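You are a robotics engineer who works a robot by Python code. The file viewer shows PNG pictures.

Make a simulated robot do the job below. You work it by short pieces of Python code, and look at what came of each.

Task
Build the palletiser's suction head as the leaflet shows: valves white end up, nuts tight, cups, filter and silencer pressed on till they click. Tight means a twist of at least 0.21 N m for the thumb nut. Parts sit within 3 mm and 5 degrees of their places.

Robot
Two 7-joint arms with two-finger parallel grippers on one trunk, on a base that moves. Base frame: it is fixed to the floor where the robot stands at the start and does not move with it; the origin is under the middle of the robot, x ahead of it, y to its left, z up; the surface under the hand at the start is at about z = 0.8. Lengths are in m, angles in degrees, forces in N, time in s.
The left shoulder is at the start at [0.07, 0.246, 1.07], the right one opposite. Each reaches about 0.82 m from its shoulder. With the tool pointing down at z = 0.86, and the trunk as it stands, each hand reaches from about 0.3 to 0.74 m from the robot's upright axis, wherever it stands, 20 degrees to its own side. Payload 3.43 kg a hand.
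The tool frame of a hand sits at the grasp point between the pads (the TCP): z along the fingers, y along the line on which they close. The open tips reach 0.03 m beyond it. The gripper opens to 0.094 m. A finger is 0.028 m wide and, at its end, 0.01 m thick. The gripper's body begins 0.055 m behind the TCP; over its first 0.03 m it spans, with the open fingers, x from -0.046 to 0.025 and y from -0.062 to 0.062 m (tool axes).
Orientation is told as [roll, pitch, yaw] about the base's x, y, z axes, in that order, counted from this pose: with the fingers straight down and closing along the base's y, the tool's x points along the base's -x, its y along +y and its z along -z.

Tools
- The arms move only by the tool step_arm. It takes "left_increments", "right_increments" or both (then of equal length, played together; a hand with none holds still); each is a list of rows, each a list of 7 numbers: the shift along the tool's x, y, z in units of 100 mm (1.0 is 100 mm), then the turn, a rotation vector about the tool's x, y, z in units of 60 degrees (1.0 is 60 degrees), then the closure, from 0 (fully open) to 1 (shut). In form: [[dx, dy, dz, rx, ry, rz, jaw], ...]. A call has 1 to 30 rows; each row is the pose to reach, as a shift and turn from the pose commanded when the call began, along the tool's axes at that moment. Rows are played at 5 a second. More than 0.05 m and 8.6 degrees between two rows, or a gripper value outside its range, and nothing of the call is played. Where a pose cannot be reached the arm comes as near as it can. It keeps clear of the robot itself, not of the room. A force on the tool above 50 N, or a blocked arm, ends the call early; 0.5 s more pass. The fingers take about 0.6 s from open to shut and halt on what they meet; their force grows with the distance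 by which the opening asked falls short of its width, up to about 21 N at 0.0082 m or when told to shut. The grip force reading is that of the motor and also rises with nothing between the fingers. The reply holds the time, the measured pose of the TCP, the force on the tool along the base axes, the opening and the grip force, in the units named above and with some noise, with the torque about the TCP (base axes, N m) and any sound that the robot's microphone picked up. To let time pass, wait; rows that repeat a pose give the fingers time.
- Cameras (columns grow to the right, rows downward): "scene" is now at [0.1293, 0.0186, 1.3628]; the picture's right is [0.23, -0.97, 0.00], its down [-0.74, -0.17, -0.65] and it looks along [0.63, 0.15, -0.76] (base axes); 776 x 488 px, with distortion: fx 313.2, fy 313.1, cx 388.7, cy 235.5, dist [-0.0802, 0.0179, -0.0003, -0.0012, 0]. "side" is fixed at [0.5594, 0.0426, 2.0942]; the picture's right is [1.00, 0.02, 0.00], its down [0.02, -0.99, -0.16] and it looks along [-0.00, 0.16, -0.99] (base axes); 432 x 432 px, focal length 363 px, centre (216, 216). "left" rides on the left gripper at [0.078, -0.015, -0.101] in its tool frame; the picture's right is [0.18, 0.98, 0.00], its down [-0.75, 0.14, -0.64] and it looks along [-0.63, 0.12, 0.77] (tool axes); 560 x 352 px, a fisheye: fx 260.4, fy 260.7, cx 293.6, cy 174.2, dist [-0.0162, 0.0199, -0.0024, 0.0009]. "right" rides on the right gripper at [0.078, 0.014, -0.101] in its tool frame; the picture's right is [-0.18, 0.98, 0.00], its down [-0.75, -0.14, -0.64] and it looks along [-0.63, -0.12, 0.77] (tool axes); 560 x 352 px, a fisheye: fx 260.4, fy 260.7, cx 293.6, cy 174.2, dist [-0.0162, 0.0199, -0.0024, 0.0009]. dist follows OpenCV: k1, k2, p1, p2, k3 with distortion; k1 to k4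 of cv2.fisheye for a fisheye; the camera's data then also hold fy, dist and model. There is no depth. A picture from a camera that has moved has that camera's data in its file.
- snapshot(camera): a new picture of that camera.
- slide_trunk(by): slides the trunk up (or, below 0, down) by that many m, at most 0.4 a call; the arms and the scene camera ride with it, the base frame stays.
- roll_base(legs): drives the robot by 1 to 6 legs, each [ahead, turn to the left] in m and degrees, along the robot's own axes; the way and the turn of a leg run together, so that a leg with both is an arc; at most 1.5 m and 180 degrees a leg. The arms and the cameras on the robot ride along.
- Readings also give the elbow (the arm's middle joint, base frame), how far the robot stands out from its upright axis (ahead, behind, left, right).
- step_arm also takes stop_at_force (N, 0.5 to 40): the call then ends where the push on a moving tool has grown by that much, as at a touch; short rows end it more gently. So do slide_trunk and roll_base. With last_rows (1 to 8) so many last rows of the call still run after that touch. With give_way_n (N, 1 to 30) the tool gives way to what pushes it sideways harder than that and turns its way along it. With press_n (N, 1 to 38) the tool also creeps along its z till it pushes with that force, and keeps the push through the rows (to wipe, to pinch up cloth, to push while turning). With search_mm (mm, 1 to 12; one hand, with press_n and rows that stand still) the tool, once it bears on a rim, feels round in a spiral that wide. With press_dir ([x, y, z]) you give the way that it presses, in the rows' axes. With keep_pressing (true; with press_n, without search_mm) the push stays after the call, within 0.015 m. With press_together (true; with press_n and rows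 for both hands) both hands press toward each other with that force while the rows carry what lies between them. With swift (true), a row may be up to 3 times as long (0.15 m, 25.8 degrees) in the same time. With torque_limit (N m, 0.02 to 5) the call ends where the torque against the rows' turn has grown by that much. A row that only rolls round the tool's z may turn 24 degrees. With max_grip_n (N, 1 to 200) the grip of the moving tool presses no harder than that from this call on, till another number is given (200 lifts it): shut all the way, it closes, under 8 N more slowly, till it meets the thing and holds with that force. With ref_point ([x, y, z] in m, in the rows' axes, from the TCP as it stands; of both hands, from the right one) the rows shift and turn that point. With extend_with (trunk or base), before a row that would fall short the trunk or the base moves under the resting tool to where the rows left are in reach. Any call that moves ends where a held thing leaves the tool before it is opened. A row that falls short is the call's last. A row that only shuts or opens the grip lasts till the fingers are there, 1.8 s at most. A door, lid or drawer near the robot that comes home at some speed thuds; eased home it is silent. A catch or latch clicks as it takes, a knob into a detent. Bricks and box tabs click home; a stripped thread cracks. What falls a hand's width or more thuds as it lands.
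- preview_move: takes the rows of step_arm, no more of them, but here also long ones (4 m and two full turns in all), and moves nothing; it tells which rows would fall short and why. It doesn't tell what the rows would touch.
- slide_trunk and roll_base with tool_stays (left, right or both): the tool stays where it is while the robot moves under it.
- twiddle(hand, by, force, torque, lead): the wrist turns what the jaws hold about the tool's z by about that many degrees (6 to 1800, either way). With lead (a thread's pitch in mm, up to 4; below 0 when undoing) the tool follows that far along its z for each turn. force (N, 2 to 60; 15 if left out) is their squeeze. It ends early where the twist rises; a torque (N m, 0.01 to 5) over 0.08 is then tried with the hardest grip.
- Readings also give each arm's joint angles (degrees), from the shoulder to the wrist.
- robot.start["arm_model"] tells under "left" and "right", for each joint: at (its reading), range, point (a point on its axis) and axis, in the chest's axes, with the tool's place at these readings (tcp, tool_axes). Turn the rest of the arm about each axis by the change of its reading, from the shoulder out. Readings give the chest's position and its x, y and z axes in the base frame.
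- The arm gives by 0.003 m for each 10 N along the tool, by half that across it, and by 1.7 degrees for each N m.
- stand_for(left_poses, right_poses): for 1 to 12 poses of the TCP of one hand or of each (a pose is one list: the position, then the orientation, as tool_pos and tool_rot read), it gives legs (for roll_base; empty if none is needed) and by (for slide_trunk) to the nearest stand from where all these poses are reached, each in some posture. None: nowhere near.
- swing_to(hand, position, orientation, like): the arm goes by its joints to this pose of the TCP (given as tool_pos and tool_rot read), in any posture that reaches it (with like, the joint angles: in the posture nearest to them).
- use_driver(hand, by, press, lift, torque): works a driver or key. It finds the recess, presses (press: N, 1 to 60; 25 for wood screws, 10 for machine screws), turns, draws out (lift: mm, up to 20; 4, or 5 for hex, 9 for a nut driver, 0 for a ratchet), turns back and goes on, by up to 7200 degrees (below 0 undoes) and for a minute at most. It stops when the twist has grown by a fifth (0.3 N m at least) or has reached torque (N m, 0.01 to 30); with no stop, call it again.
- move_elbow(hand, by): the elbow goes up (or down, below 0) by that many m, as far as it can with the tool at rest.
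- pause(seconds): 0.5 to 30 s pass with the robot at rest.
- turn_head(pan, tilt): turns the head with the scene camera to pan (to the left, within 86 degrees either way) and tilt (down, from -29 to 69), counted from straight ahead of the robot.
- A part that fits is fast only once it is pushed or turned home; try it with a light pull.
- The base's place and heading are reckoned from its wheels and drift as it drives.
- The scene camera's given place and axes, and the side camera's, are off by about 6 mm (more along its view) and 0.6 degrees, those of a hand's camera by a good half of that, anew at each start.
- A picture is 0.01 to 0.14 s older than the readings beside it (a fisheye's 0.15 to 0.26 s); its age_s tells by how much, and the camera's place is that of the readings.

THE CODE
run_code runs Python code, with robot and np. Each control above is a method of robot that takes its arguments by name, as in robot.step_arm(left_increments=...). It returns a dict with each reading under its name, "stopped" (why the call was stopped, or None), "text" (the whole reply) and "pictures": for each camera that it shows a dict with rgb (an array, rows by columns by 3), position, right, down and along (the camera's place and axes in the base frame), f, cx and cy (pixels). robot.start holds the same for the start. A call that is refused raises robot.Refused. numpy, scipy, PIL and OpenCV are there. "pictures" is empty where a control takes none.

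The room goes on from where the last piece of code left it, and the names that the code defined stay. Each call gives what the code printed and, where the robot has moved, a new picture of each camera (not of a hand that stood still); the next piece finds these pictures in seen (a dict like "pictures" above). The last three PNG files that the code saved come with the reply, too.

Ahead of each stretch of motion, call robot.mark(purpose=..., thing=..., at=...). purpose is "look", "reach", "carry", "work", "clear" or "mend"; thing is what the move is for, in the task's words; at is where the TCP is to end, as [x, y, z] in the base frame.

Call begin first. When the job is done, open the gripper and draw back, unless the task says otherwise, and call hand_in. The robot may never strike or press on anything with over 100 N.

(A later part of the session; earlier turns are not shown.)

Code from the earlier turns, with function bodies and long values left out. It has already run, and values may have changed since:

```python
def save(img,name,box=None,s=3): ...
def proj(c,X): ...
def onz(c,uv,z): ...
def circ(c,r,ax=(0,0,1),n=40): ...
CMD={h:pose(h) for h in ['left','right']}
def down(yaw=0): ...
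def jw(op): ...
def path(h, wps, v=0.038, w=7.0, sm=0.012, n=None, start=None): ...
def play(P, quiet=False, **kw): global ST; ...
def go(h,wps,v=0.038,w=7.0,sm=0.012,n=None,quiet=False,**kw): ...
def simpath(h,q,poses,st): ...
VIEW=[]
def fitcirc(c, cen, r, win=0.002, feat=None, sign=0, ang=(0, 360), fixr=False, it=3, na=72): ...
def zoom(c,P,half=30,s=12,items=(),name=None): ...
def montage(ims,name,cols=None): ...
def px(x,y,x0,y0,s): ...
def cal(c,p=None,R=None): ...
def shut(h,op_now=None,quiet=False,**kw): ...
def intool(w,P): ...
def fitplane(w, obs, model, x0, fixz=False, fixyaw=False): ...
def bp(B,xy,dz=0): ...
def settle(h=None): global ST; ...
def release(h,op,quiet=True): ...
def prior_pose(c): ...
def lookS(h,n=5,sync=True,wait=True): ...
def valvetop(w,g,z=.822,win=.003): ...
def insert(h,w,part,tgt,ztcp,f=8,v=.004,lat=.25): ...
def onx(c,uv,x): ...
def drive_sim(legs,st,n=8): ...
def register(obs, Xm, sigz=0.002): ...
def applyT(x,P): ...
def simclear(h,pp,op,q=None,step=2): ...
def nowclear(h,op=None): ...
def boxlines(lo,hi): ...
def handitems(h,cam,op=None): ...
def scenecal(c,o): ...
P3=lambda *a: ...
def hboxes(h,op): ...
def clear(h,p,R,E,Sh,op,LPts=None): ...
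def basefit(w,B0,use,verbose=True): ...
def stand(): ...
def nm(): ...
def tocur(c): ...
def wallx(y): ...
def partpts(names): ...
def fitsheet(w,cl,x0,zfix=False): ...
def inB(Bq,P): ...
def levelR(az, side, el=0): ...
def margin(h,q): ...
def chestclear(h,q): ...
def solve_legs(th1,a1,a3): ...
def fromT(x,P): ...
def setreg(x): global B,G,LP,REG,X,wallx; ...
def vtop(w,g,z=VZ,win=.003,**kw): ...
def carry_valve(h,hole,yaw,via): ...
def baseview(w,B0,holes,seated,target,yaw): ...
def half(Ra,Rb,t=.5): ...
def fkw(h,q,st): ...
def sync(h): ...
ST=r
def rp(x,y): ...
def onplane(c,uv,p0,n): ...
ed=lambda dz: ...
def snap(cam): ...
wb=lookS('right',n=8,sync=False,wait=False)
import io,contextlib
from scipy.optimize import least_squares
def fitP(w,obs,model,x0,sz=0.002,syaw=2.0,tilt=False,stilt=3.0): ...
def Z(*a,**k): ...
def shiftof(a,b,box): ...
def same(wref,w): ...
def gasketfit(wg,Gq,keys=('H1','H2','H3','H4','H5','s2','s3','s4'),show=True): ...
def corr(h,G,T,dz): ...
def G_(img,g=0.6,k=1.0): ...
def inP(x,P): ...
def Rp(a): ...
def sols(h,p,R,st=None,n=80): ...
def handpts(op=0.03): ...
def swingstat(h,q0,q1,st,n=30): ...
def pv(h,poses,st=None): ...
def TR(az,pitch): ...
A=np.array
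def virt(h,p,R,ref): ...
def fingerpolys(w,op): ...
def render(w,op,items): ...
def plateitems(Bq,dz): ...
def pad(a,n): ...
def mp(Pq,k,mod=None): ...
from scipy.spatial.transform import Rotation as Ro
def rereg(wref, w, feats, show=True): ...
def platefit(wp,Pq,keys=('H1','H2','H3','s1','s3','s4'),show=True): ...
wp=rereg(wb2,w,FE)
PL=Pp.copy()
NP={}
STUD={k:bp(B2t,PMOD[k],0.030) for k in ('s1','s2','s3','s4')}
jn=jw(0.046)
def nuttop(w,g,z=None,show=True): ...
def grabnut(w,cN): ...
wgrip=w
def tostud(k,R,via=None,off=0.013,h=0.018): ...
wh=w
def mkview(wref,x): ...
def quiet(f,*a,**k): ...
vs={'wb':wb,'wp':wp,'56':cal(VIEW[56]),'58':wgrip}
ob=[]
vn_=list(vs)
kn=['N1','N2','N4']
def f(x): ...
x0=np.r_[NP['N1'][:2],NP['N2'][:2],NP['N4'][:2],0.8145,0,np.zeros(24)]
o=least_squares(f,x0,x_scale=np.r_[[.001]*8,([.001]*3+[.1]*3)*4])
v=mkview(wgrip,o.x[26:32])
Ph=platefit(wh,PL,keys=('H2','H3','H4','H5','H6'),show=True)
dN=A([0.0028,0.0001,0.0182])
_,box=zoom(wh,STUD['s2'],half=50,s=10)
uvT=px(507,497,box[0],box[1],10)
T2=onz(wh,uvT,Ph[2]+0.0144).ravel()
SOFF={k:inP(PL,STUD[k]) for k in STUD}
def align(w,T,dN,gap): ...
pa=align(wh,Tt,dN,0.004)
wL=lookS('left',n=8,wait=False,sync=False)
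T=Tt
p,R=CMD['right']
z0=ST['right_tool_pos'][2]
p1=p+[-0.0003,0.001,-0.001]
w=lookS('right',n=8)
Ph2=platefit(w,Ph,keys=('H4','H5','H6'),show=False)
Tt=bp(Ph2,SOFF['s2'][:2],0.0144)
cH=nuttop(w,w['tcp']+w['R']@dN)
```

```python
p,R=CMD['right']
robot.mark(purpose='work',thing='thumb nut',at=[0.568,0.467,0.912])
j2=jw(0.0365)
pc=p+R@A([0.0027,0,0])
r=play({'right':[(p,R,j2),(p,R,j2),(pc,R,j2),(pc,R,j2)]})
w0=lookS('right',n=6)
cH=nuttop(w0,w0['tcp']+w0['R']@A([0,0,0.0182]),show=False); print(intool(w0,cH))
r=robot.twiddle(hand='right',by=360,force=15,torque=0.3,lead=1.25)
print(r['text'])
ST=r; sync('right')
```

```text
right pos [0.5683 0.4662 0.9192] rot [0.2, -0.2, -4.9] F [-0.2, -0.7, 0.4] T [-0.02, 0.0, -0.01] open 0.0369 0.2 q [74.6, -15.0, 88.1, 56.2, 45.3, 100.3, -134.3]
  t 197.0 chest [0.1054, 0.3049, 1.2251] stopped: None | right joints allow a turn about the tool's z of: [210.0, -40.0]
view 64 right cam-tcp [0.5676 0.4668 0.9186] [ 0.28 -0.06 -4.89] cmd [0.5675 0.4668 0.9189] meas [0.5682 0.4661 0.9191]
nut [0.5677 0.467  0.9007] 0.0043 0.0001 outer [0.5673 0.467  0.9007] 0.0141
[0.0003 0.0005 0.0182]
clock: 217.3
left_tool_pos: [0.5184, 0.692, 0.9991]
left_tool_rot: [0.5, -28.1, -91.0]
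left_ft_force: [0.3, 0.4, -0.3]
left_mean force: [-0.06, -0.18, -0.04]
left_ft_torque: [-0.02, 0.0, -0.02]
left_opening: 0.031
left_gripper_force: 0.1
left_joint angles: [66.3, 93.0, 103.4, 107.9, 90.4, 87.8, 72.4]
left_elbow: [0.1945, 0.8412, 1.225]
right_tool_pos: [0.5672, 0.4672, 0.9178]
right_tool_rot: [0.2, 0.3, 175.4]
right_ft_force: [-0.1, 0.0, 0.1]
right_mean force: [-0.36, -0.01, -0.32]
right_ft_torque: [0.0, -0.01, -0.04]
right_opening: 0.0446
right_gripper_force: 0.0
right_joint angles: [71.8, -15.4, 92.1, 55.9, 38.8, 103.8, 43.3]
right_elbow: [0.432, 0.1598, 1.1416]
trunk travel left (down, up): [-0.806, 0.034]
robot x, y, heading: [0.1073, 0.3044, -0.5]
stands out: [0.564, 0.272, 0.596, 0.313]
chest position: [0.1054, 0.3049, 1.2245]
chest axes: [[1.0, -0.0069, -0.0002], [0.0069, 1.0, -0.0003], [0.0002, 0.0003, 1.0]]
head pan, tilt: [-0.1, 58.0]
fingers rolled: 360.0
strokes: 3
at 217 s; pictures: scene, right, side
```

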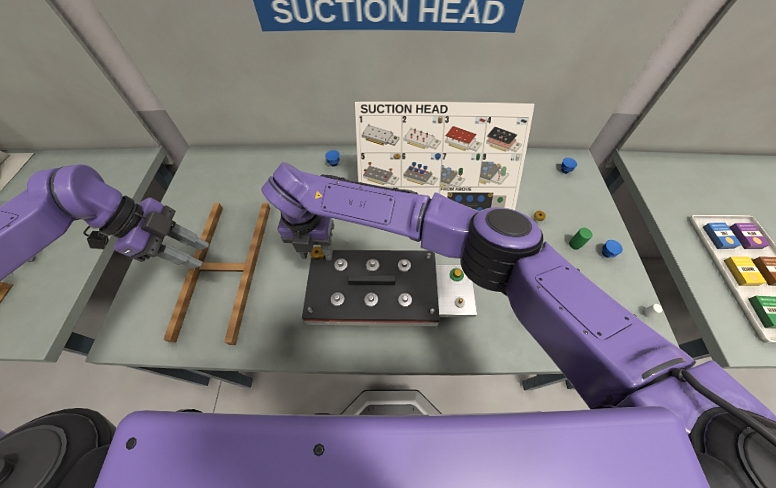

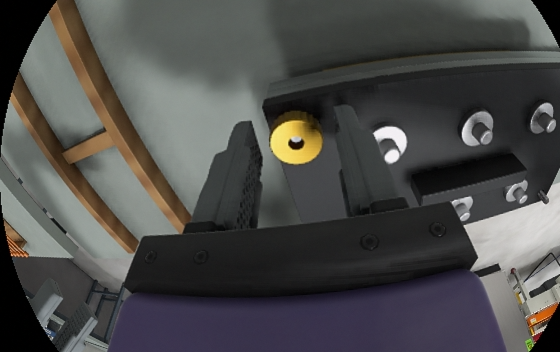

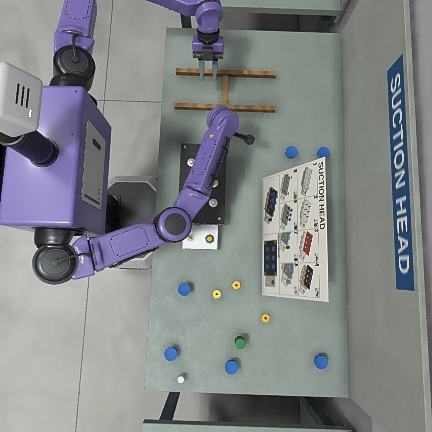

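```python
w1=lookS('right',n=8,wait=False)
wL1=lookS('left',n=8,wait=False,sync=False)
def nutheight(w,k,keys,zg):
    Pf=quiet(platefit,w,PL,keys=keys,show=False)
    T=bp(Pf,SOFF[k][:2],0)
    c=quiet(nuttop,w,A([T[0],T[1],zg]),show=False)
    o=A(w['position']); d=c-o
    t=((T-o)[:2]@d[:2])/(d[:2]@d[:2]); P=o+t*d
    print('plate',np.round(Pf,4),'nut top above plate %.2f mm'%((P[2]-Pf[2])*1000),'lateral miss',np.round((P-T)[:2]*1000,2),'in tool',np.round(intool(w,P),4))
    return P,Pf
nutheight(w0,'s2',('H4','H5','H6'),0.9007)
nutheight(w1,'s2',('H5','H6','H3'),0.8995)
T=STUD['s2']
montage([Z({**v,'rgb':G_(v['rgb'],0.6)},T+[0,0,0.0],half=25,s=14) for v in (wL,wL1)]+[Z(w1,T+[0,0,0.006],half=35,s=10)],nm(),3)
```

```text
view 65 right cam-tcp [0.5656 0.4668 0.9195] [  0.09   0.38 175.34] cmd [0.5672 0.4672 0.9178] meas [0.5672 0.4672 0.9178]
view 66 left cam-tcp [0.52   0.6911 1.0002] [  0.56 -28.03 -91.09] cmd [0.52 0.69 1.  ] meas [0.5184 0.692  0.9991]
plate [ 0.5024  0.3447  0.879  -1.2826] nut top above plate 20.73 mm lateral miss [-0.06 -0.26] in tool [-0.0003  0.0004  0.0192]
plate [ 0.5014  0.3449  0.8796 -1.1599] nut top above plate 19.27 mm lateral miss [-0.16 -0.62] in tool [0.0004 0.0001 0.0197]
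at 217 s; pictures: none, as the robot has not moved
```

```python
r=robot.twiddle(hand='right',by=1800,force=15,torque=0.3,lead=1.25)
def tw(r):
    L=[l for l in r['text'].split('\n') if not l.startswith('left') and not l.startswith(('trunk','robot x','stands','chest','head'))]
    print('\n'.join(L)); print('stopped:',r['stopped'])
tw(r)
ST=r; sync('right')
w2=lookS('right',n=8,wait=False)
save(G_(w2['rgb'],0.7),nm(),None,2)
```

```text
clock: 286.2
right_tool_pos: [0.5678, 0.467, 0.9126]
right_tool_rot: [0.0, 0.2, 54.6]
right_ft_force: [0.0, -0.1, -0.6]
right_mean force: [-0.24, -0.12, 0.39]
right_ft_torque: [0.0, 0.03, -0.05]
right_opening: 0.0447
right_gripper_force: 0.1
right_joint angles: [72.7, -15.8, 89.9, 54.8, 42.2, 101.7, 164.7]
right_elbow: [0.4322, 0.1638, 1.1458]
fingers rolled: 1200.0
strokes: 8
stopped: None
view 67 right cam-tcp [0.5669 0.4672 0.9149] [-0.07  0.17 54.72] cmd [0.5678 0.467  0.9126] meas [0.5678 0.467  0.9126]
at 286 s; pictures: scene, right, side, p064.png
```

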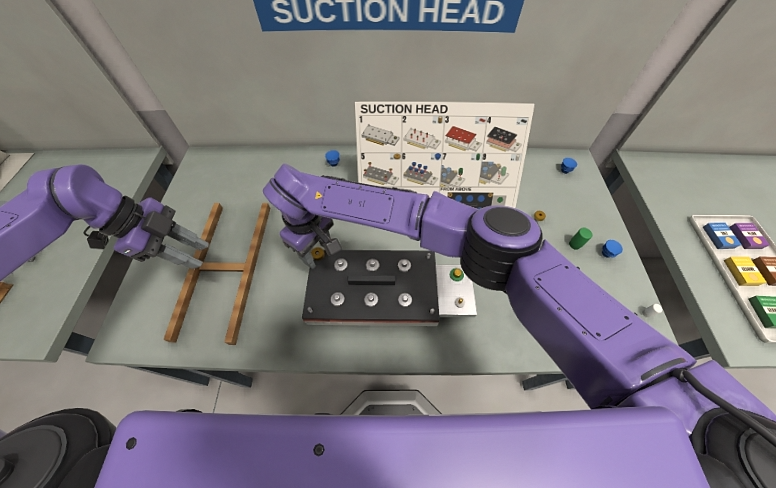

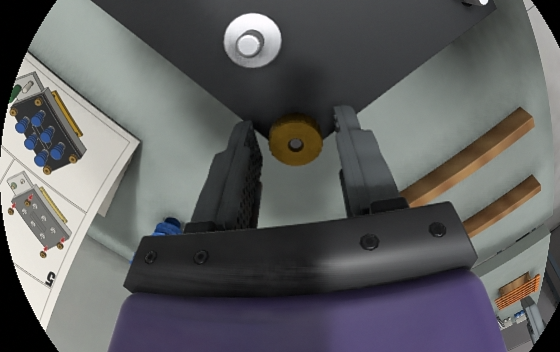

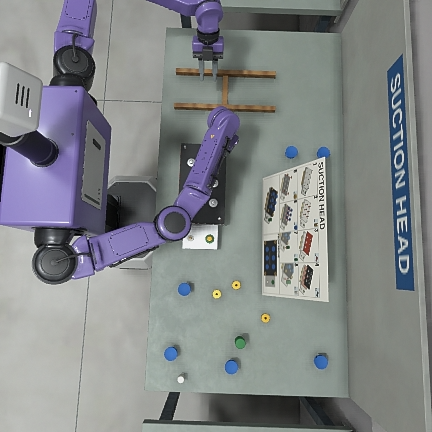

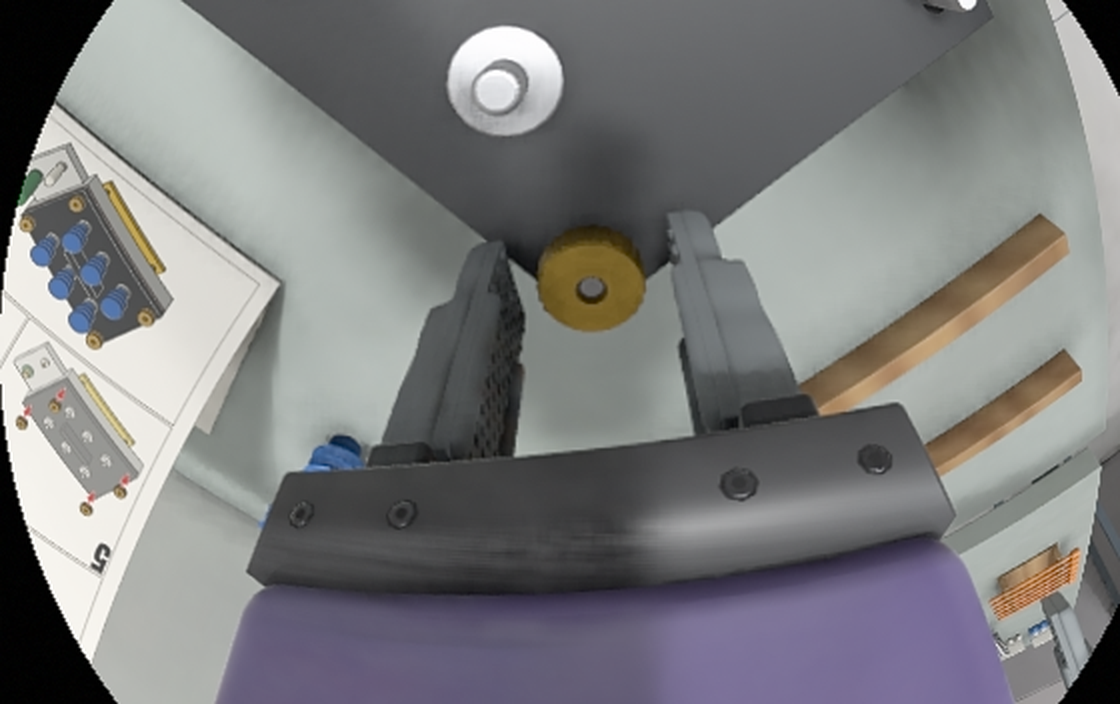

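```python
r=robot.twiddle(hand='right',by=720,force=15,torque=0.3,lead=1.25)
tw(r)
ST=r; sync('right')
w3=lookS('right',n=8,wait=False)
save(G_(w3['rgb'],0.7),nm(),None,2)
```

```text
clock: 321.4
right_tool_pos: [0.5677, 0.467, 0.9125]
right_tool_rot: [0.2, 0.7, 110.1]
right_ft_force: [0.2, -0.3, -0.2]
right_mean force: [-0.47, 0.2, 0.13]
right_ft_torque: [0.0, -0.01, -0.04]
right_opening: 0.0445
right_gripper_force: 0.1
right_joint angles: [78.0, -16.5, 82.1, 54.3, 53.7, 96.4, 112.5]
right_elbow: [0.4378, 0.1676, 1.1651]
fingers rolled: 264.0
strokes: 4
stopped: the twist at the wrist rose to the torque asked for
stopped: the twist at the wrist rose to the torque asked for
view 68 right cam-tcp [0.5655 0.4678 0.9125] [  0.17   0.64 109.96] cmd [0.5677 0.467  0.9125] meas [0.5677 0.467  0.9125]
at 321 s; pictures: scene, right, side, p065.png
```

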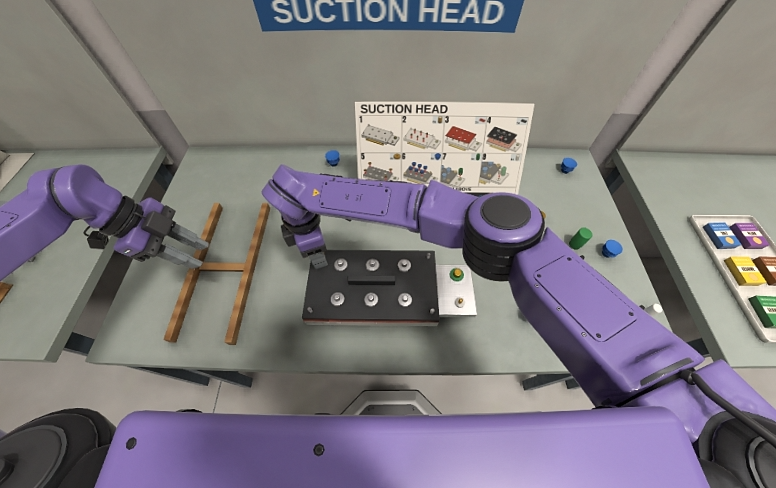

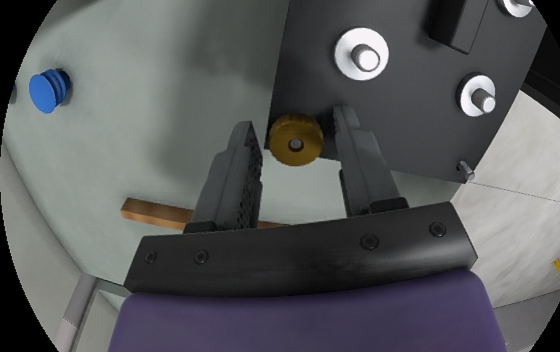

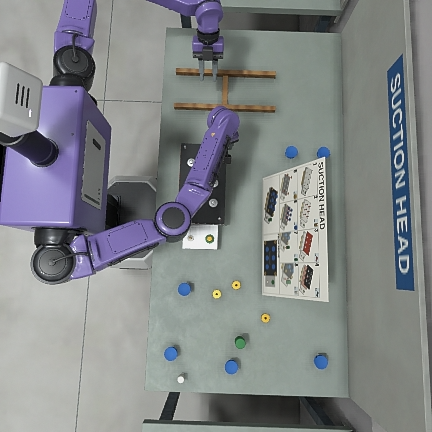

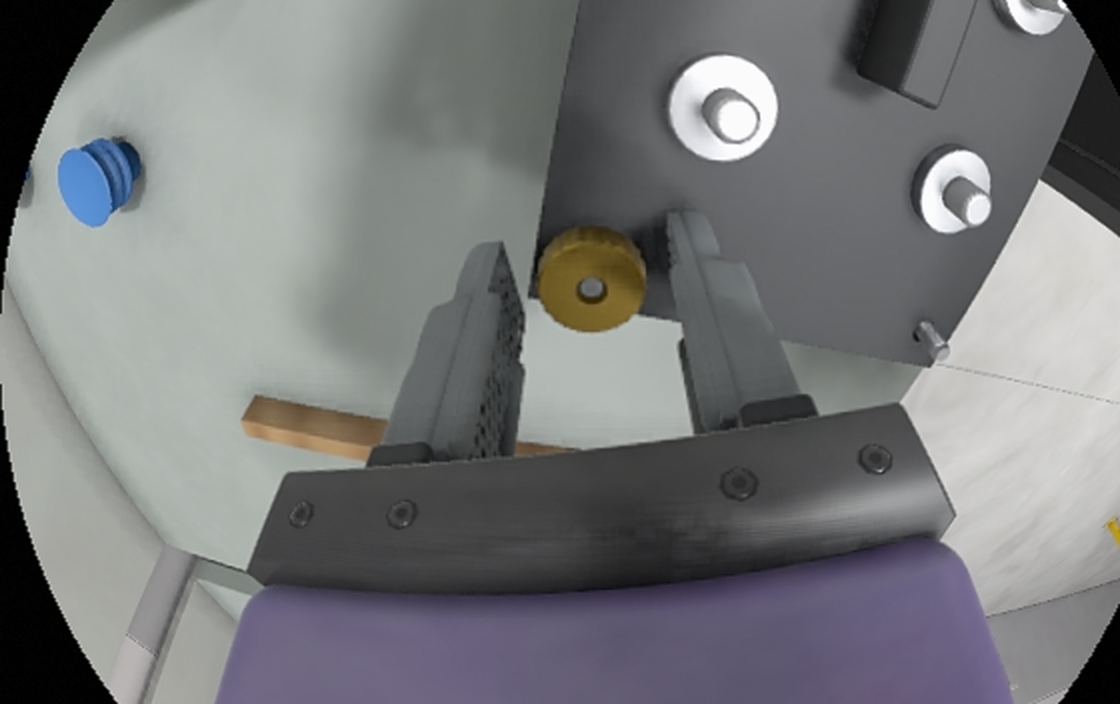

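```python
nutheight(w3,'s2',('H4','H1'),0.894)
NP['N4']=A([0.624,-0.003,0.8157]);NP['N2']=A([0.5567,-0.034,0.8157]);NP['N3']=A([0.7245,-0.113,0.8157])
def yawof(R): return np.degrees(np.arctan2(-R[1,0],-R[0,0]))
def tonut(k,yaw_end,via,play_=True,turn=None):
    p,R0=CMD['right']; y0=yawof(R0)
    dy=turn if turn is not None else (yaw_end-y0+180)%360-180
    pts=[p+[0,0,0.045]]+[A(v) for v in via]+[A([*NP[k][:2],0.876])]
    L=np.cumsum([0]+[np.linalg.norm(b-a) for a,b in zip(pts[:-1],pts[1:])]); L/=L[-1]
    wps=[(pt,down(y0+dy*t),jn) for pt,t in zip(pts,L)]
    pp=path('right',wps,v=0.038,w=8.0)
    return pp
pp=tonut('N4',135,[(0.59,0.30,0.965),(0.618,0.05,0.94)])
print(len(pp)); o=simpath('right',A(ST['right_joint angles']),pp,stand()); print(np.round(o[-1][0]))
simclear('right',pp+[(A([0.624,-0.003,0.834]),down(135),jn)],0.046,step=4)
print(pv('right',[(q[0],q[1]) for q in pp[::3]]+[(A([0.624,-0.003,0.834]),down(135)),(A([0.6,0.03,0.94]),down(150)),(A([0.4354,0.2222,0.95]),down(178)),(A([0.4354,0.2222,0.912]),down(178))]))
```

```text
plate [ 0.501   0.3451  0.8782 -1.1829] nut top above plate 15.91 mm lateral miss [-0.15 -0.03] in tool [-0.0004 -0.0002  0.0184]
16
[81. 55. 76. 91. 61. 81. 58.]
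0 [0.567 0.467 0.925] [ 79. -16.  83.  56.  54.  98. 113.] 0.0 [0.439 0.164 1.171] [('fing_tab', 0.125), ('tip_leaf', 0.171), ('bulge_tab', 0.18)]
4 [0.583 0.352 0.963] [ 85.   8.  84.  82.  56.  99. 108.] 0.0 [0.462 0.042 1.197] [('tip_leaf', 0.155), ('fing_tab', 0.163), ('fing_leaf', 0.165)]
8 [0.601 0.202 0.955] [87. 33. 81. 97. 57. 96. 92.] 0.0 [ 0.429 -0.08   1.206] [('tip_leaf', 0.132), ('fing_leaf', 0.143), ('fing_tab', 0.156)]
12 [0.618 0.053 0.938] [88. 53. 77. 98. 60. 91. 68.] 0.0 [ 0.369 -0.157  1.21 ] [('tip_leaf', 0.107), ('fing_leaf', 0.118), ('rail_leaf', 0.135)]
16 [ 0.624 -0.003  0.834] [77. 52. 75. 86. 61. 76. 60.] 0.0 [ 0.364 -0.156  1.171] [('fing_tab', 0.034), ('tip_leaf', 0.057), ('fing_leaf', 0.06)]
every row is in reach
at 321 s; pictures: scene, side
```

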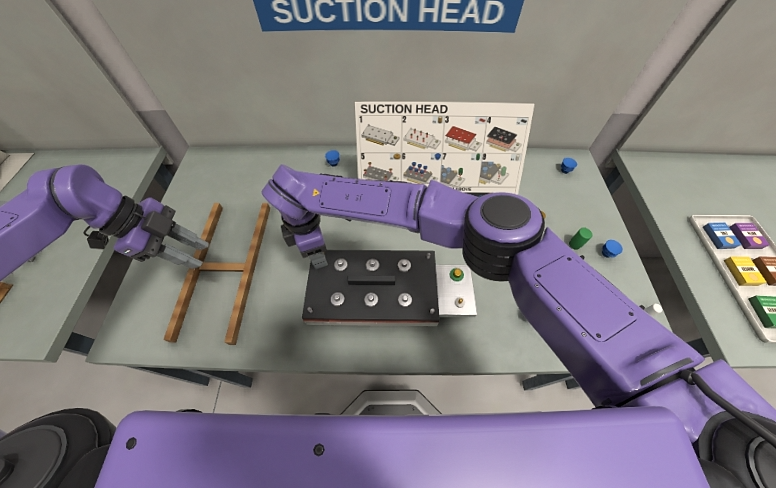

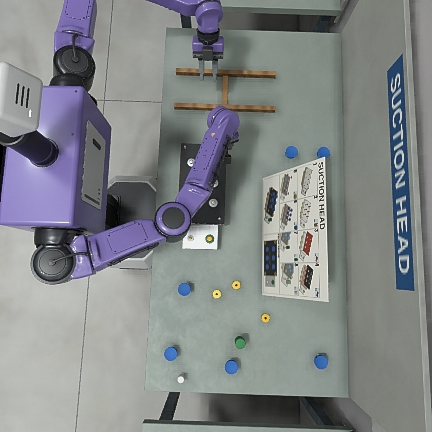

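```python
robot.mark(purpose='reach',thing='thumb nut',at=[0.624,-0.003,0.834])
r=play({'right':pp})
w=lookS('right',n=6)
cN=nuttop(w,NP['N4'],show=False); print(intool(w,cN))
def grabnut(w,cN):
    p,R=CMD['right']
    d=intool(w,cN)
    assert np.hypot(d[0],d[1])<0.008
    pg=p+R@A([d[0],d[1],0]); pg2=pg+R@A([0,0,d[2]-0.0187])
    r=go('right',[(pg+(pg2-pg)*0.3,R,jn),(pg2,R,jn)],v=0.015,sm=0.004)
    r=shut('right')
    w=lookS('right',n=6,wait=False)
    zt=(w['tcp'][2]+ST['right_tool_pos'][2])/2-0.8157
    cH=nuttop(w,w['tcp']+w['R']@A([0,0,zt])); d=intool(w,cH); print('in hand',d)
    return d,w
dN,wgrip=grabnut(w,cN)
```

```text
right pos [ 0.6226 -0.0026  0.8736] rot [0.0, 0.0, 134.9] F [1.0, -0.2, 0.2] T [0.0, 0.02, -0.01] open 0.0462 0.0 q [82.6, 55.2, 73.9, 90.9, 62.3, 80.3, 59.0]
  t 325.2 chest [0.1053, 0.3046, 1.2245] stopped: None | right joints allow a turn about the tool's z of: [120.0, -230.0]
view 69 right cam-tcp [ 0.6217 -0.0024  0.8748] [  0.09   0.1  134.82] cmd [ 0.624 -0.003  0.876] meas [ 0.6227 -0.0026  0.8737]
nut [ 0.6235 -0.0022  0.8157] 0.0042 0.0001 outer [ 0.624  -0.0025  0.8157] 0.0143
[ 0.0006 -0.0012  0.0586]
right pos [ 0.6259 -0.0031  0.8359] rot [0.1, 0.1, 134.9] F [0.1, -0.2, -0.6] T [-0.01, -0.02, -0.01] open 0.0462 0.1 q [78.2, 52.0, 73.4, 86.0, 62.8, 75.2, 60.1]
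  t 327.1 chest [0.1054, 0.3046, 1.2245] stopped: None | right joints allow a turn about the tool's z of: [120.0, -230.0]
right pos [ 0.6255 -0.0012  0.834 ] rot [0.1, 0.1, 134.9] F [-1.3, -0.1, -0.2] T [0.0, 0.01, 0.0] open 0.0282 20.8 q [78.1, 51.9, 73.4, 85.9, 62.8, 75.2, 60.1]
  t 328.6 chest [0.1053, 0.3046, 1.2245] stopped: None | right joints allow a turn about the tool's z of: [120.0, -230.0]
view 70 right cam-tcp [ 0.6258 -0.0019  0.8346] [  0.01   0.01 134.86] cmd [ 0.6235 -0.0021  0.8344] meas [ 0.6255 -0.0012  0.834 ]
nut [ 0.6256 -0.0019  0.8158] 0.0042 0.00015 outer [ 0.6261 -0.0025  0.8158] 0.0143
in hand [0.0002 0.0002 0.0184]
at 329 s; pictures: scene, right, side, p066.png
```

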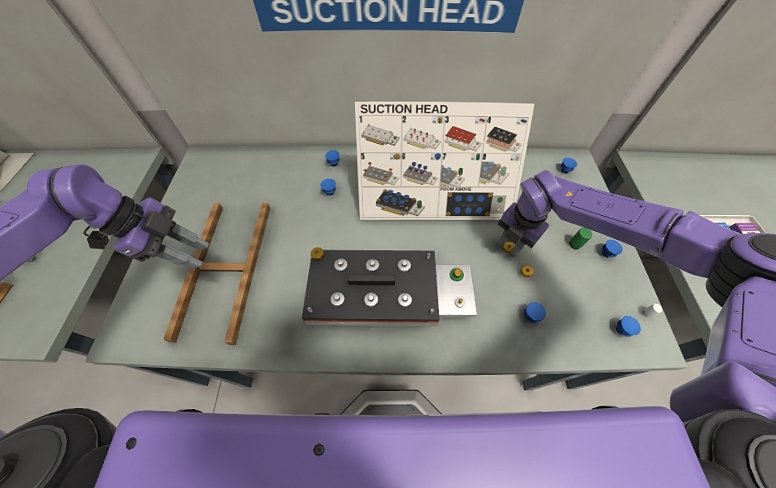

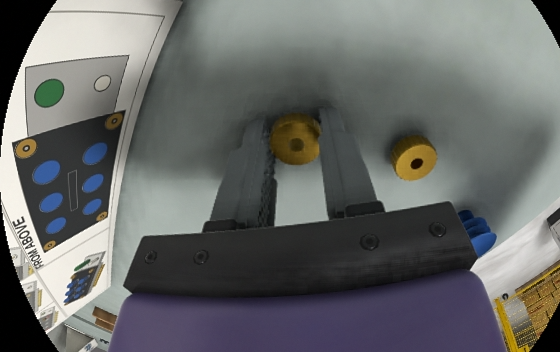

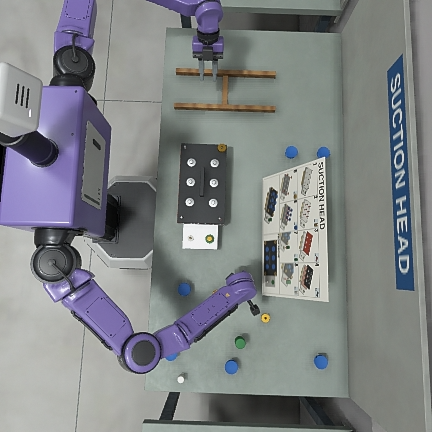

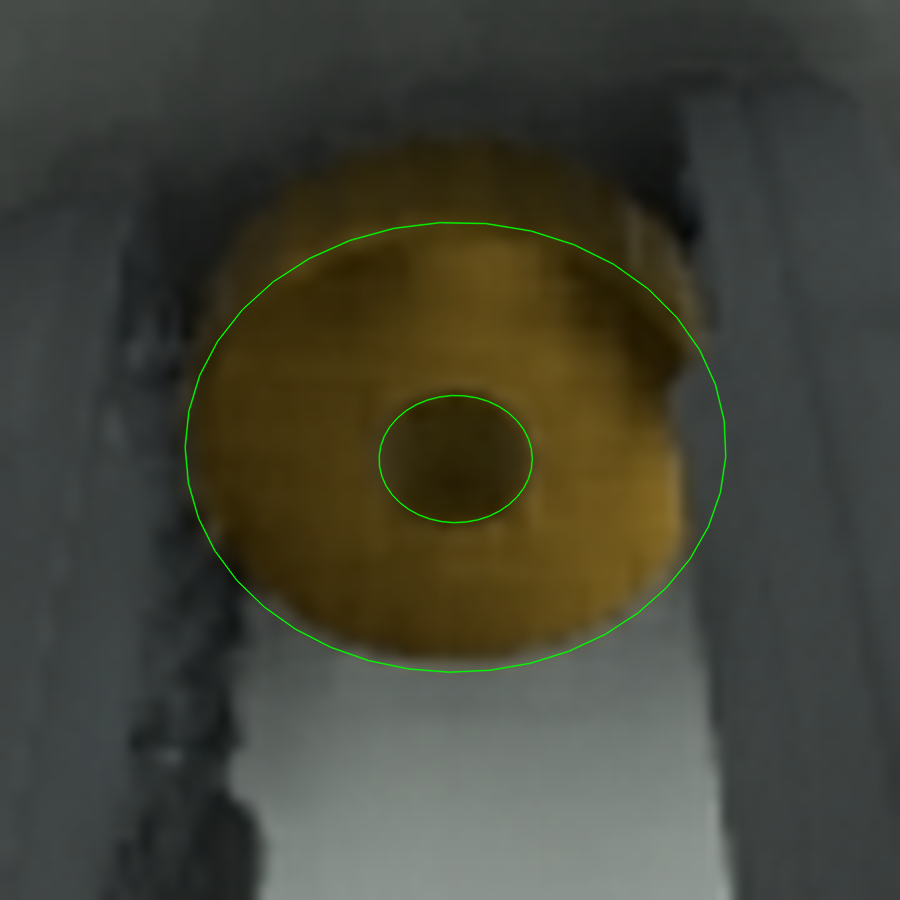

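```python
def carrynut(k,yaw,via,gap=0.007):
    p,R0=CMD['right']; y0=yawof(R0); dy=(yaw-y0+180)%360-180
    R=down(yaw); T=STUD[k]
    ph=A([T[0],T[1],T[2]+gap+0.015])-R@dN
    pts=[p+[0,0,0.035]]+[A(v) for v in via]+[ph+[0,0,0.014]]
    L=np.cumsum([0]+[np.linalg.norm(b-a) for a,b in zip(pts[:-1],pts[1:])]); L/=L[-1]
    wps=[(pt,down(y0+dy*t),1.0) for pt,t in zip(pts,L)]+[(ph,R,1.0)]
    robot.mark(purpose='carry',thing='thumb nut',at=[float(T[0]),float(T[1]),0.919])
    return go('right',wps,v=0.036,w=8.0,sm=0.008)
def nutrest(k,keys,show=True):
    w=lookS('right',n=8)
    Pf=platefit(w,PL,keys=keys,show=False)
    Tt=bp(Pf,SOFF[k][:2],0.0144)
    cH=nuttop(w,w['tcp']+w['R']@dN,show=False); print('in hand',intool(w,cH))
    d=align(w,Tt,intool(w,cH),0)-CMD['right'][0]; print('rest',np.round(d,4))
    if show: save(Z({**w,'rgb':G_(w['rgb'],0.6)},Tt,half=50,s=8,items=[(circ(Tt,0.003),(0,255,0),'l'),(circ(Tt-[0,0,0.0144],0.004),(255,0,0),'l')]),nm(),None,1)
    return d,w
r=carrynut('s3',178,[(0.59,0.04,0.94),(0.47,0.18,0.955)])
d,w=nutrest('s3',('H1','H2','H3'))
```

```text
right pos [0.4331 0.2201 0.9354] rot [-0.4, 0.0, 177.7] F [0.7, -0.2, -0.9] T [0.02, 0.01, 0.05] open 0.0282 21.1 q [88.7, 39.3, 72.5, 129.7, 50.3, 91.1, 66.9]
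  t 331.8 chest [0.105, 0.3035, 1.2233] stopped: None | right joints allow a turn about the tool's z of: [170.0, -250.0]
view 71 right cam-tcp [0.4333 0.2192 0.9361] [ -0.22   0.02 177.81] cmd [0.4352 0.2225 0.934 ] meas [0.4331 0.2202 0.9354]
H1 [-0. -0.  0.] 0.0143 0.00013
H2 [-0.  0.  0.] 0.0142 9e-05
H3 [-0.0001  0.0001  0.    ] 0.0141 9e-05
[ 0.501   0.3445  0.878  -1.1759 -0.     -0.    ] [-0.01 -0.01  0.02  0.02 -0.01 -0.01]
[ 0.501   0.3445  0.878  -1.1724 -0.0107  0.0002] [-0.01 -0.01  0.01  0.02 -0.   -0.01]
nut [0.4335 0.2196 0.9173] 0.0043 8e-05 outer [0.434  0.2198 0.9173] 0.0143
in hand [0.0003 0.0002 0.0184]
rest [ 0.0003  0.0019 -0.0099]
at 332 s; pictures: scene, right, side, p067.png
```

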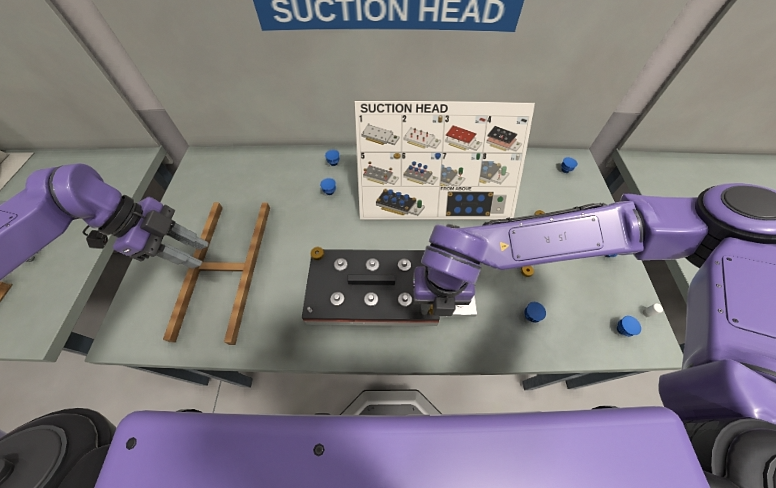

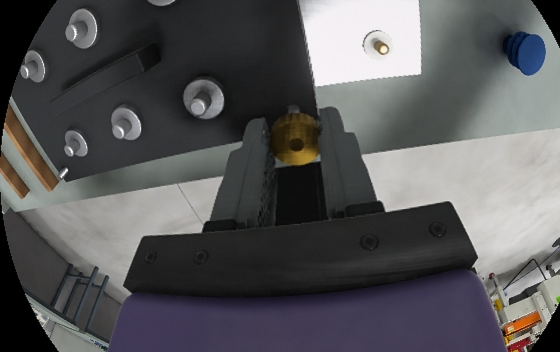

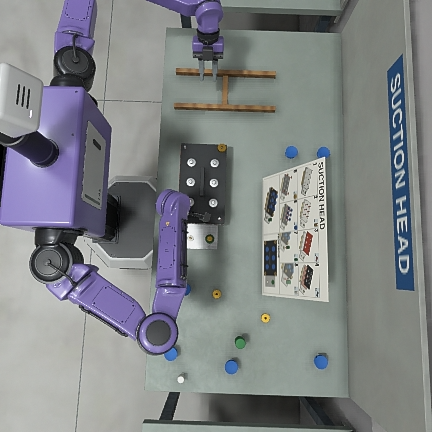

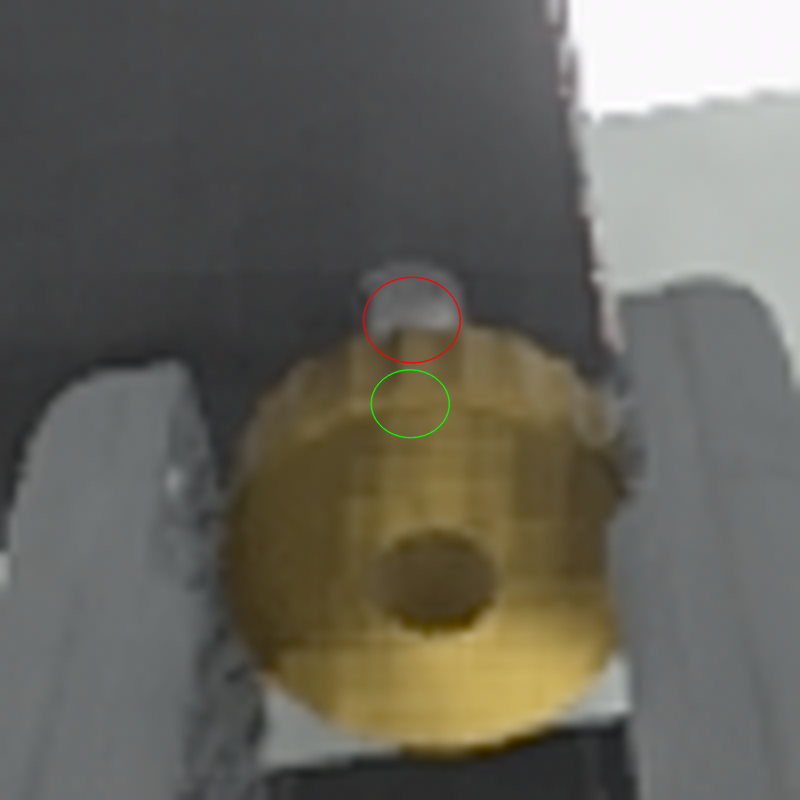

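```python
def setnut(d,k_=0.9):
    p,R=CMD['right']; z0=ST['right_tool_pos'][2]
    p1=p+[d[0]*k_,d[1]*k_,-0.002]
    r=go('right',[(p1,R,1.0),(A([p1[0],p1[1],p[2]+d[2]-0.011]),R,1.0)],v=0.002,sm=0.001,stop_at_force=4)
    dep=z0-ST['right_tool_pos'][2]+d[2]
    print('depth on stud %.1f mm'%(dep*1000), ST['right_ft_force'])
    return dep
dep=setnut(d)
```

```text
right pos [0.4353 0.2214 0.929 ] rot [-0.3, 0.0, 177.8] F [-0.2, -0.4, -1.0] T [0.01, 0.01, 0.01] open 0.0282 21.0 q [87.9, 38.6, 71.9, 128.8, 49.5, 90.3, 67.2]
  t 334.3 chest [0.105, 0.3038, 1.2233] stopped: stopped in row 8 (right hand): the force on the tool changed by as much as was asked; the commanded pose now lies on the row's line, as far along as the tool got | right joints allow a turn about the tool's z of: [180.0, -250.0] / stopped in row 8 (right hand): the force on the tool changed by as much as was asked; the commanded pose now lies on the row's line, as far along as the tool got
depth on stud -3.5 mm [-0.2, -0.4, -1.0]
at 334 s; pictures: scene, right, side
```

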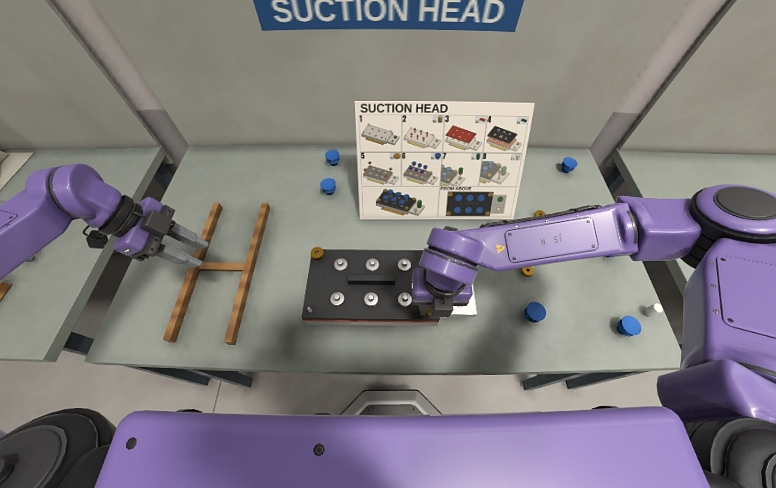

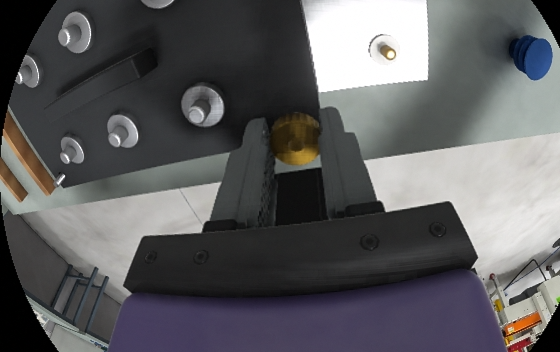

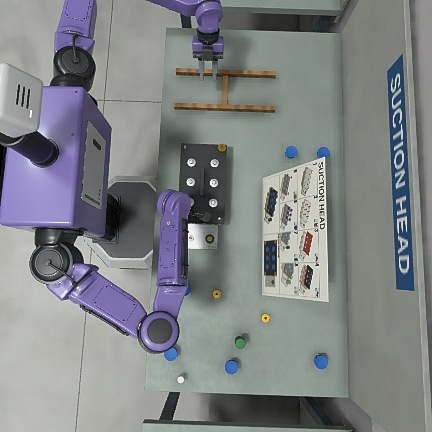

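```python
d,w=nutrest('s3',('H1','H2','H3'))
print(ST['right_mean force'],ST['right_tool_pos'])
```

```text
view 72 right cam-tcp [0.433  0.2217 0.9293] [ -0.16   0.17 177.77] cmd [0.4353 0.2214 0.929 ] meas [0.4354 0.2215 0.9292]
H1 [ 0. -0.  0.] 0.0143 0.00011
H2 [-0.      0.0001  0.    ] 0.0142 9e-05
H3 [-0.  0.  0.] 0.0141 8e-05
[ 0.501   0.3447  0.8794 -1.2061 -0.      0.    ] [-0.    0.03  0.   -0.05 -0.    0.02]
[ 0.5011  0.3447  0.8794 -1.1952 -0.0304  0.0004] [ 0.    0.03 -0.01 -0.05  0.    0.02]
nut [0.4346 0.2215 0.9108] 0.0044 0.00011 outer [0.4353 0.2217 0.9108] 0.0143
in hand [0.0003 0.0001 0.0184]
rest [-0.0008  0.0002 -0.002 ]
[-0.15, -0.49, -0.6] [0.4354, 0.2215, 0.9292]
at 335 s; pictures: scene, side, p068.png
```

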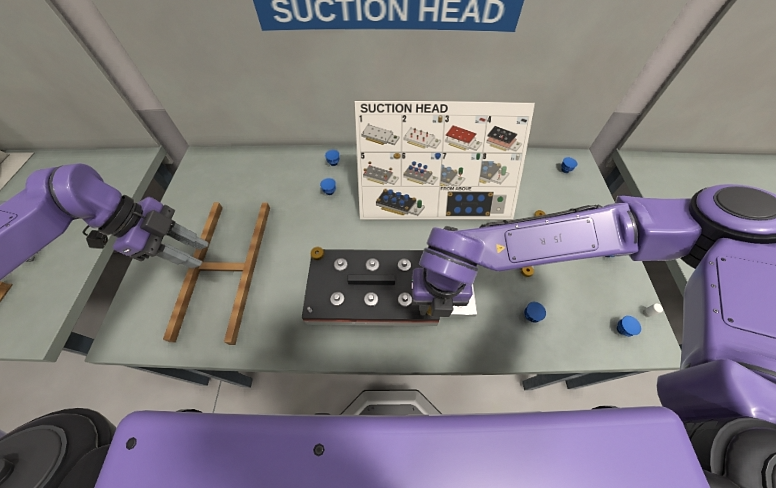

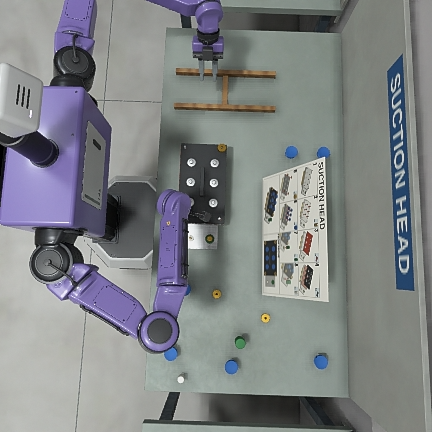

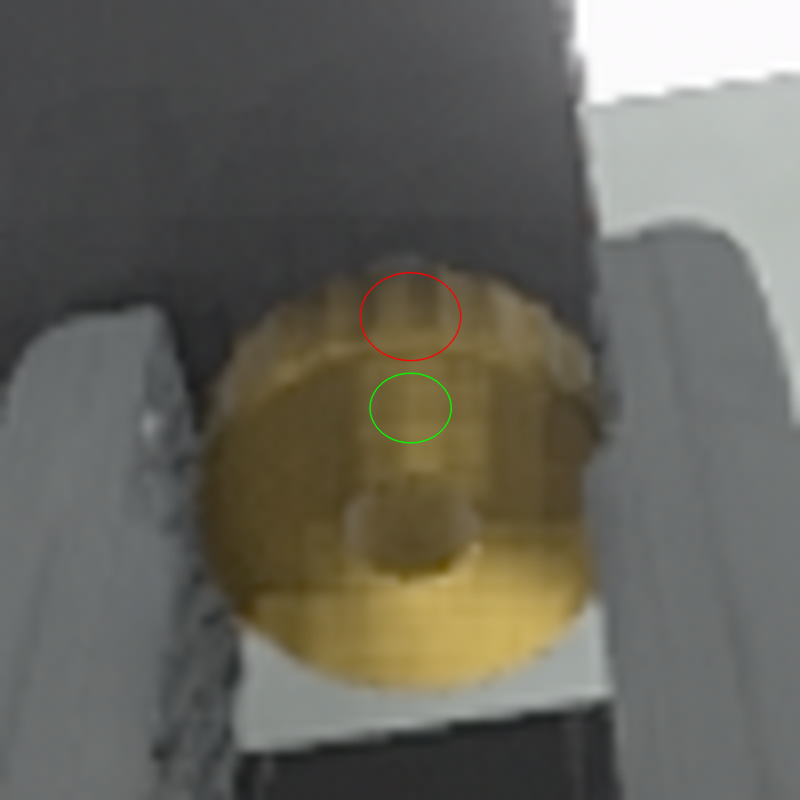

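```python
p,R=CMD['right']; z0=ST['right_tool_pos'][2]
p1=p+[-0.0006,0.0002,-0.0003]
r=go('right',[(p1,R,1.0),(p1+[0,0,-0.0125],R,1.0)],v=0.0015,sm=0.0005,stop_at_force=9)
print(z0-ST['right_tool_pos'][2])
d,w=nutrest('s3',('H1','H2','H3'),show=False)
print(ST['right_mean force'])
```

```text
right pos [0.4363 0.2225 0.9193] rot [-0.2, 0.0, 177.8] F [0.1, -2.6, 0.3] T [-0.13, -0.03, -0.01] open 0.0282 20.8 q [87.2, 38.2, 71.2, 128.2, 48.7, 89.6, 67.6]
  t 337.6 chest [0.105, 0.3033, 1.2232] stopped: stopped in row 11 (right hand): the force on the tool changed by as much as was asked; the commanded pose now lies on the row's line, as far along as the tool got | right joints allow a turn about the tool's z of: [180.0, -250.0] / stopped in row 11 (right hand): the force on the tool changed by as much as was asked; the commanded pose now lies on the row's line, as far along as the tool got
0.00990000000000002
view 73 right cam-tcp [0.4348 0.2214 0.9208] [ -0.18   0.05 177.71] cmd [0.4363 0.2225 0.9193] meas [0.4363 0.2225 0.9193]
H1 [ 0. -0.  0.] 0.0143 0.00011
H2 [-0. -0.  0.] 0.0142 9e-05
H3 [-0.  0.  0.] 0.0141 9e-05
[ 0.5021  0.3455  0.8784 -1.189   0.     -0.    ] [ 0.   -0.01 -0.01  0.01  0.   -0.  ]
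[ 0.5021  0.3455  0.8784 -1.1935  0.0117 -0.0002] [ 0.   -0.   -0.    0.01  0.   -0.  ]
nut [0.436  0.2219 0.9016] 0.0042 0.0001 outer [0.4369 0.2216 0.9016] 0.0145
in hand [0.0004 0.0001 0.0184]
rest [-0.0011  0.0005  0.0062]
[0.3, -3.1, 1.13]
at 338 s; pictures: scene, right, side
```

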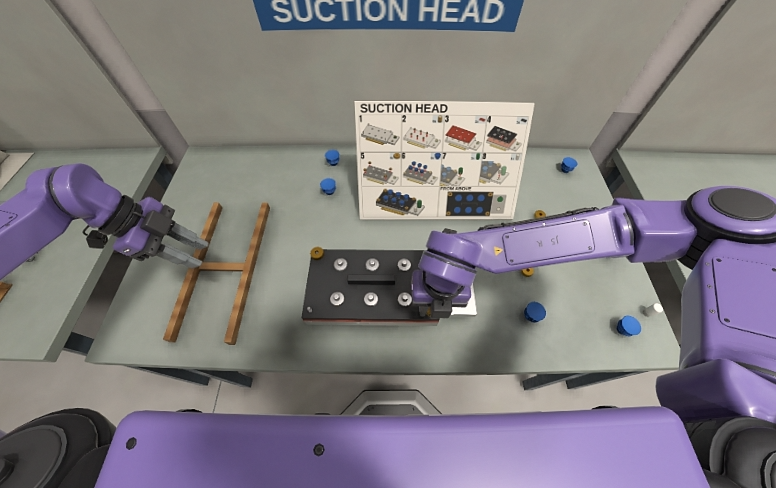

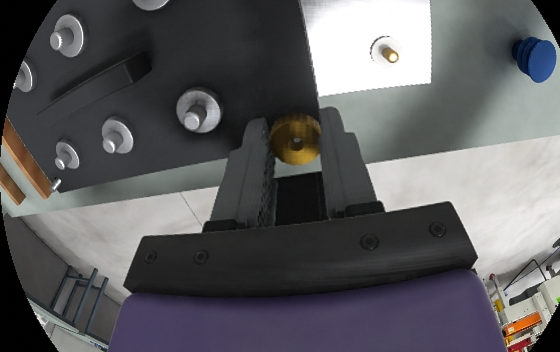

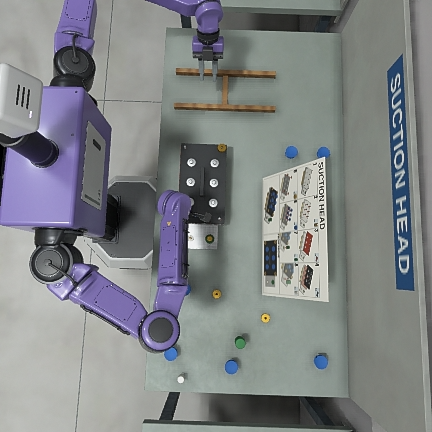

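```python
def rundown(k,maxcalls=3):
    global ST
    robot.mark(purpose='work',thing='thumb nut',at=[float(STUD[k][0]),float(STUD[k][1]),0.913])
    tot=0
    for i in range(maxcalls):
        by=int(min(1800,2250-tot))
        if by<60: break
        r=robot.twiddle(hand='right',by=by,force=15,torque=0.3,lead=1.25)
        ST=r; sync('right'); tot+=r['fingers rolled']
        print(r['clock'],r['right_tool_pos'],r['right_tool_rot'],r['right_opening'],r['right_joint angles'],'rolled',r['fingers rolled'],'strokes',r['strokes'],'|',r['stopped'],'|',[l for l in r['text'].split('\n') if 'sound' in l or 'heard' in l])
        if r['stopped']: break
    return r
r=rundown('s3')
w3=lookS('right',n=8,wait=False)
save(G_(w3['rgb'],0.7),nm(),None,2)
```

```text
396.1 [0.4352, 0.2205, 0.9162] [-0.4, -0.5, 17.4] 0.0445 [27.3, 30.9, 124.3, 128.3, -16.6, 147.0, 173.5] rolled 1060.0 strokes 7 | None | []
455.9 [0.434, 0.2193, 0.9174] [-0.1, 0.0, 17.3] 0.0442 [27.5, 31.1, 124.5, 128.2, -15.9, 147.2, 173.6] rolled 900.0 strokes 6 | None | []
482.8 [0.4345, 0.2217, 0.9174] [0.1, -0.1, 87.3] 0.0454 [52.6, 39.8, 102.2, 128.0, 19.4, 119.5, 135.0] rolled 290.0 strokes 3 | None | []
view 74 right cam-tcp [0.4337 0.2219 0.9182] [ 0.16 -0.01 87.15] cmd [0.4345 0.2217 0.9174] meas [0.4345 0.2217 0.9174]
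at 483 s; pictures: scene, right, side, p069.png
```

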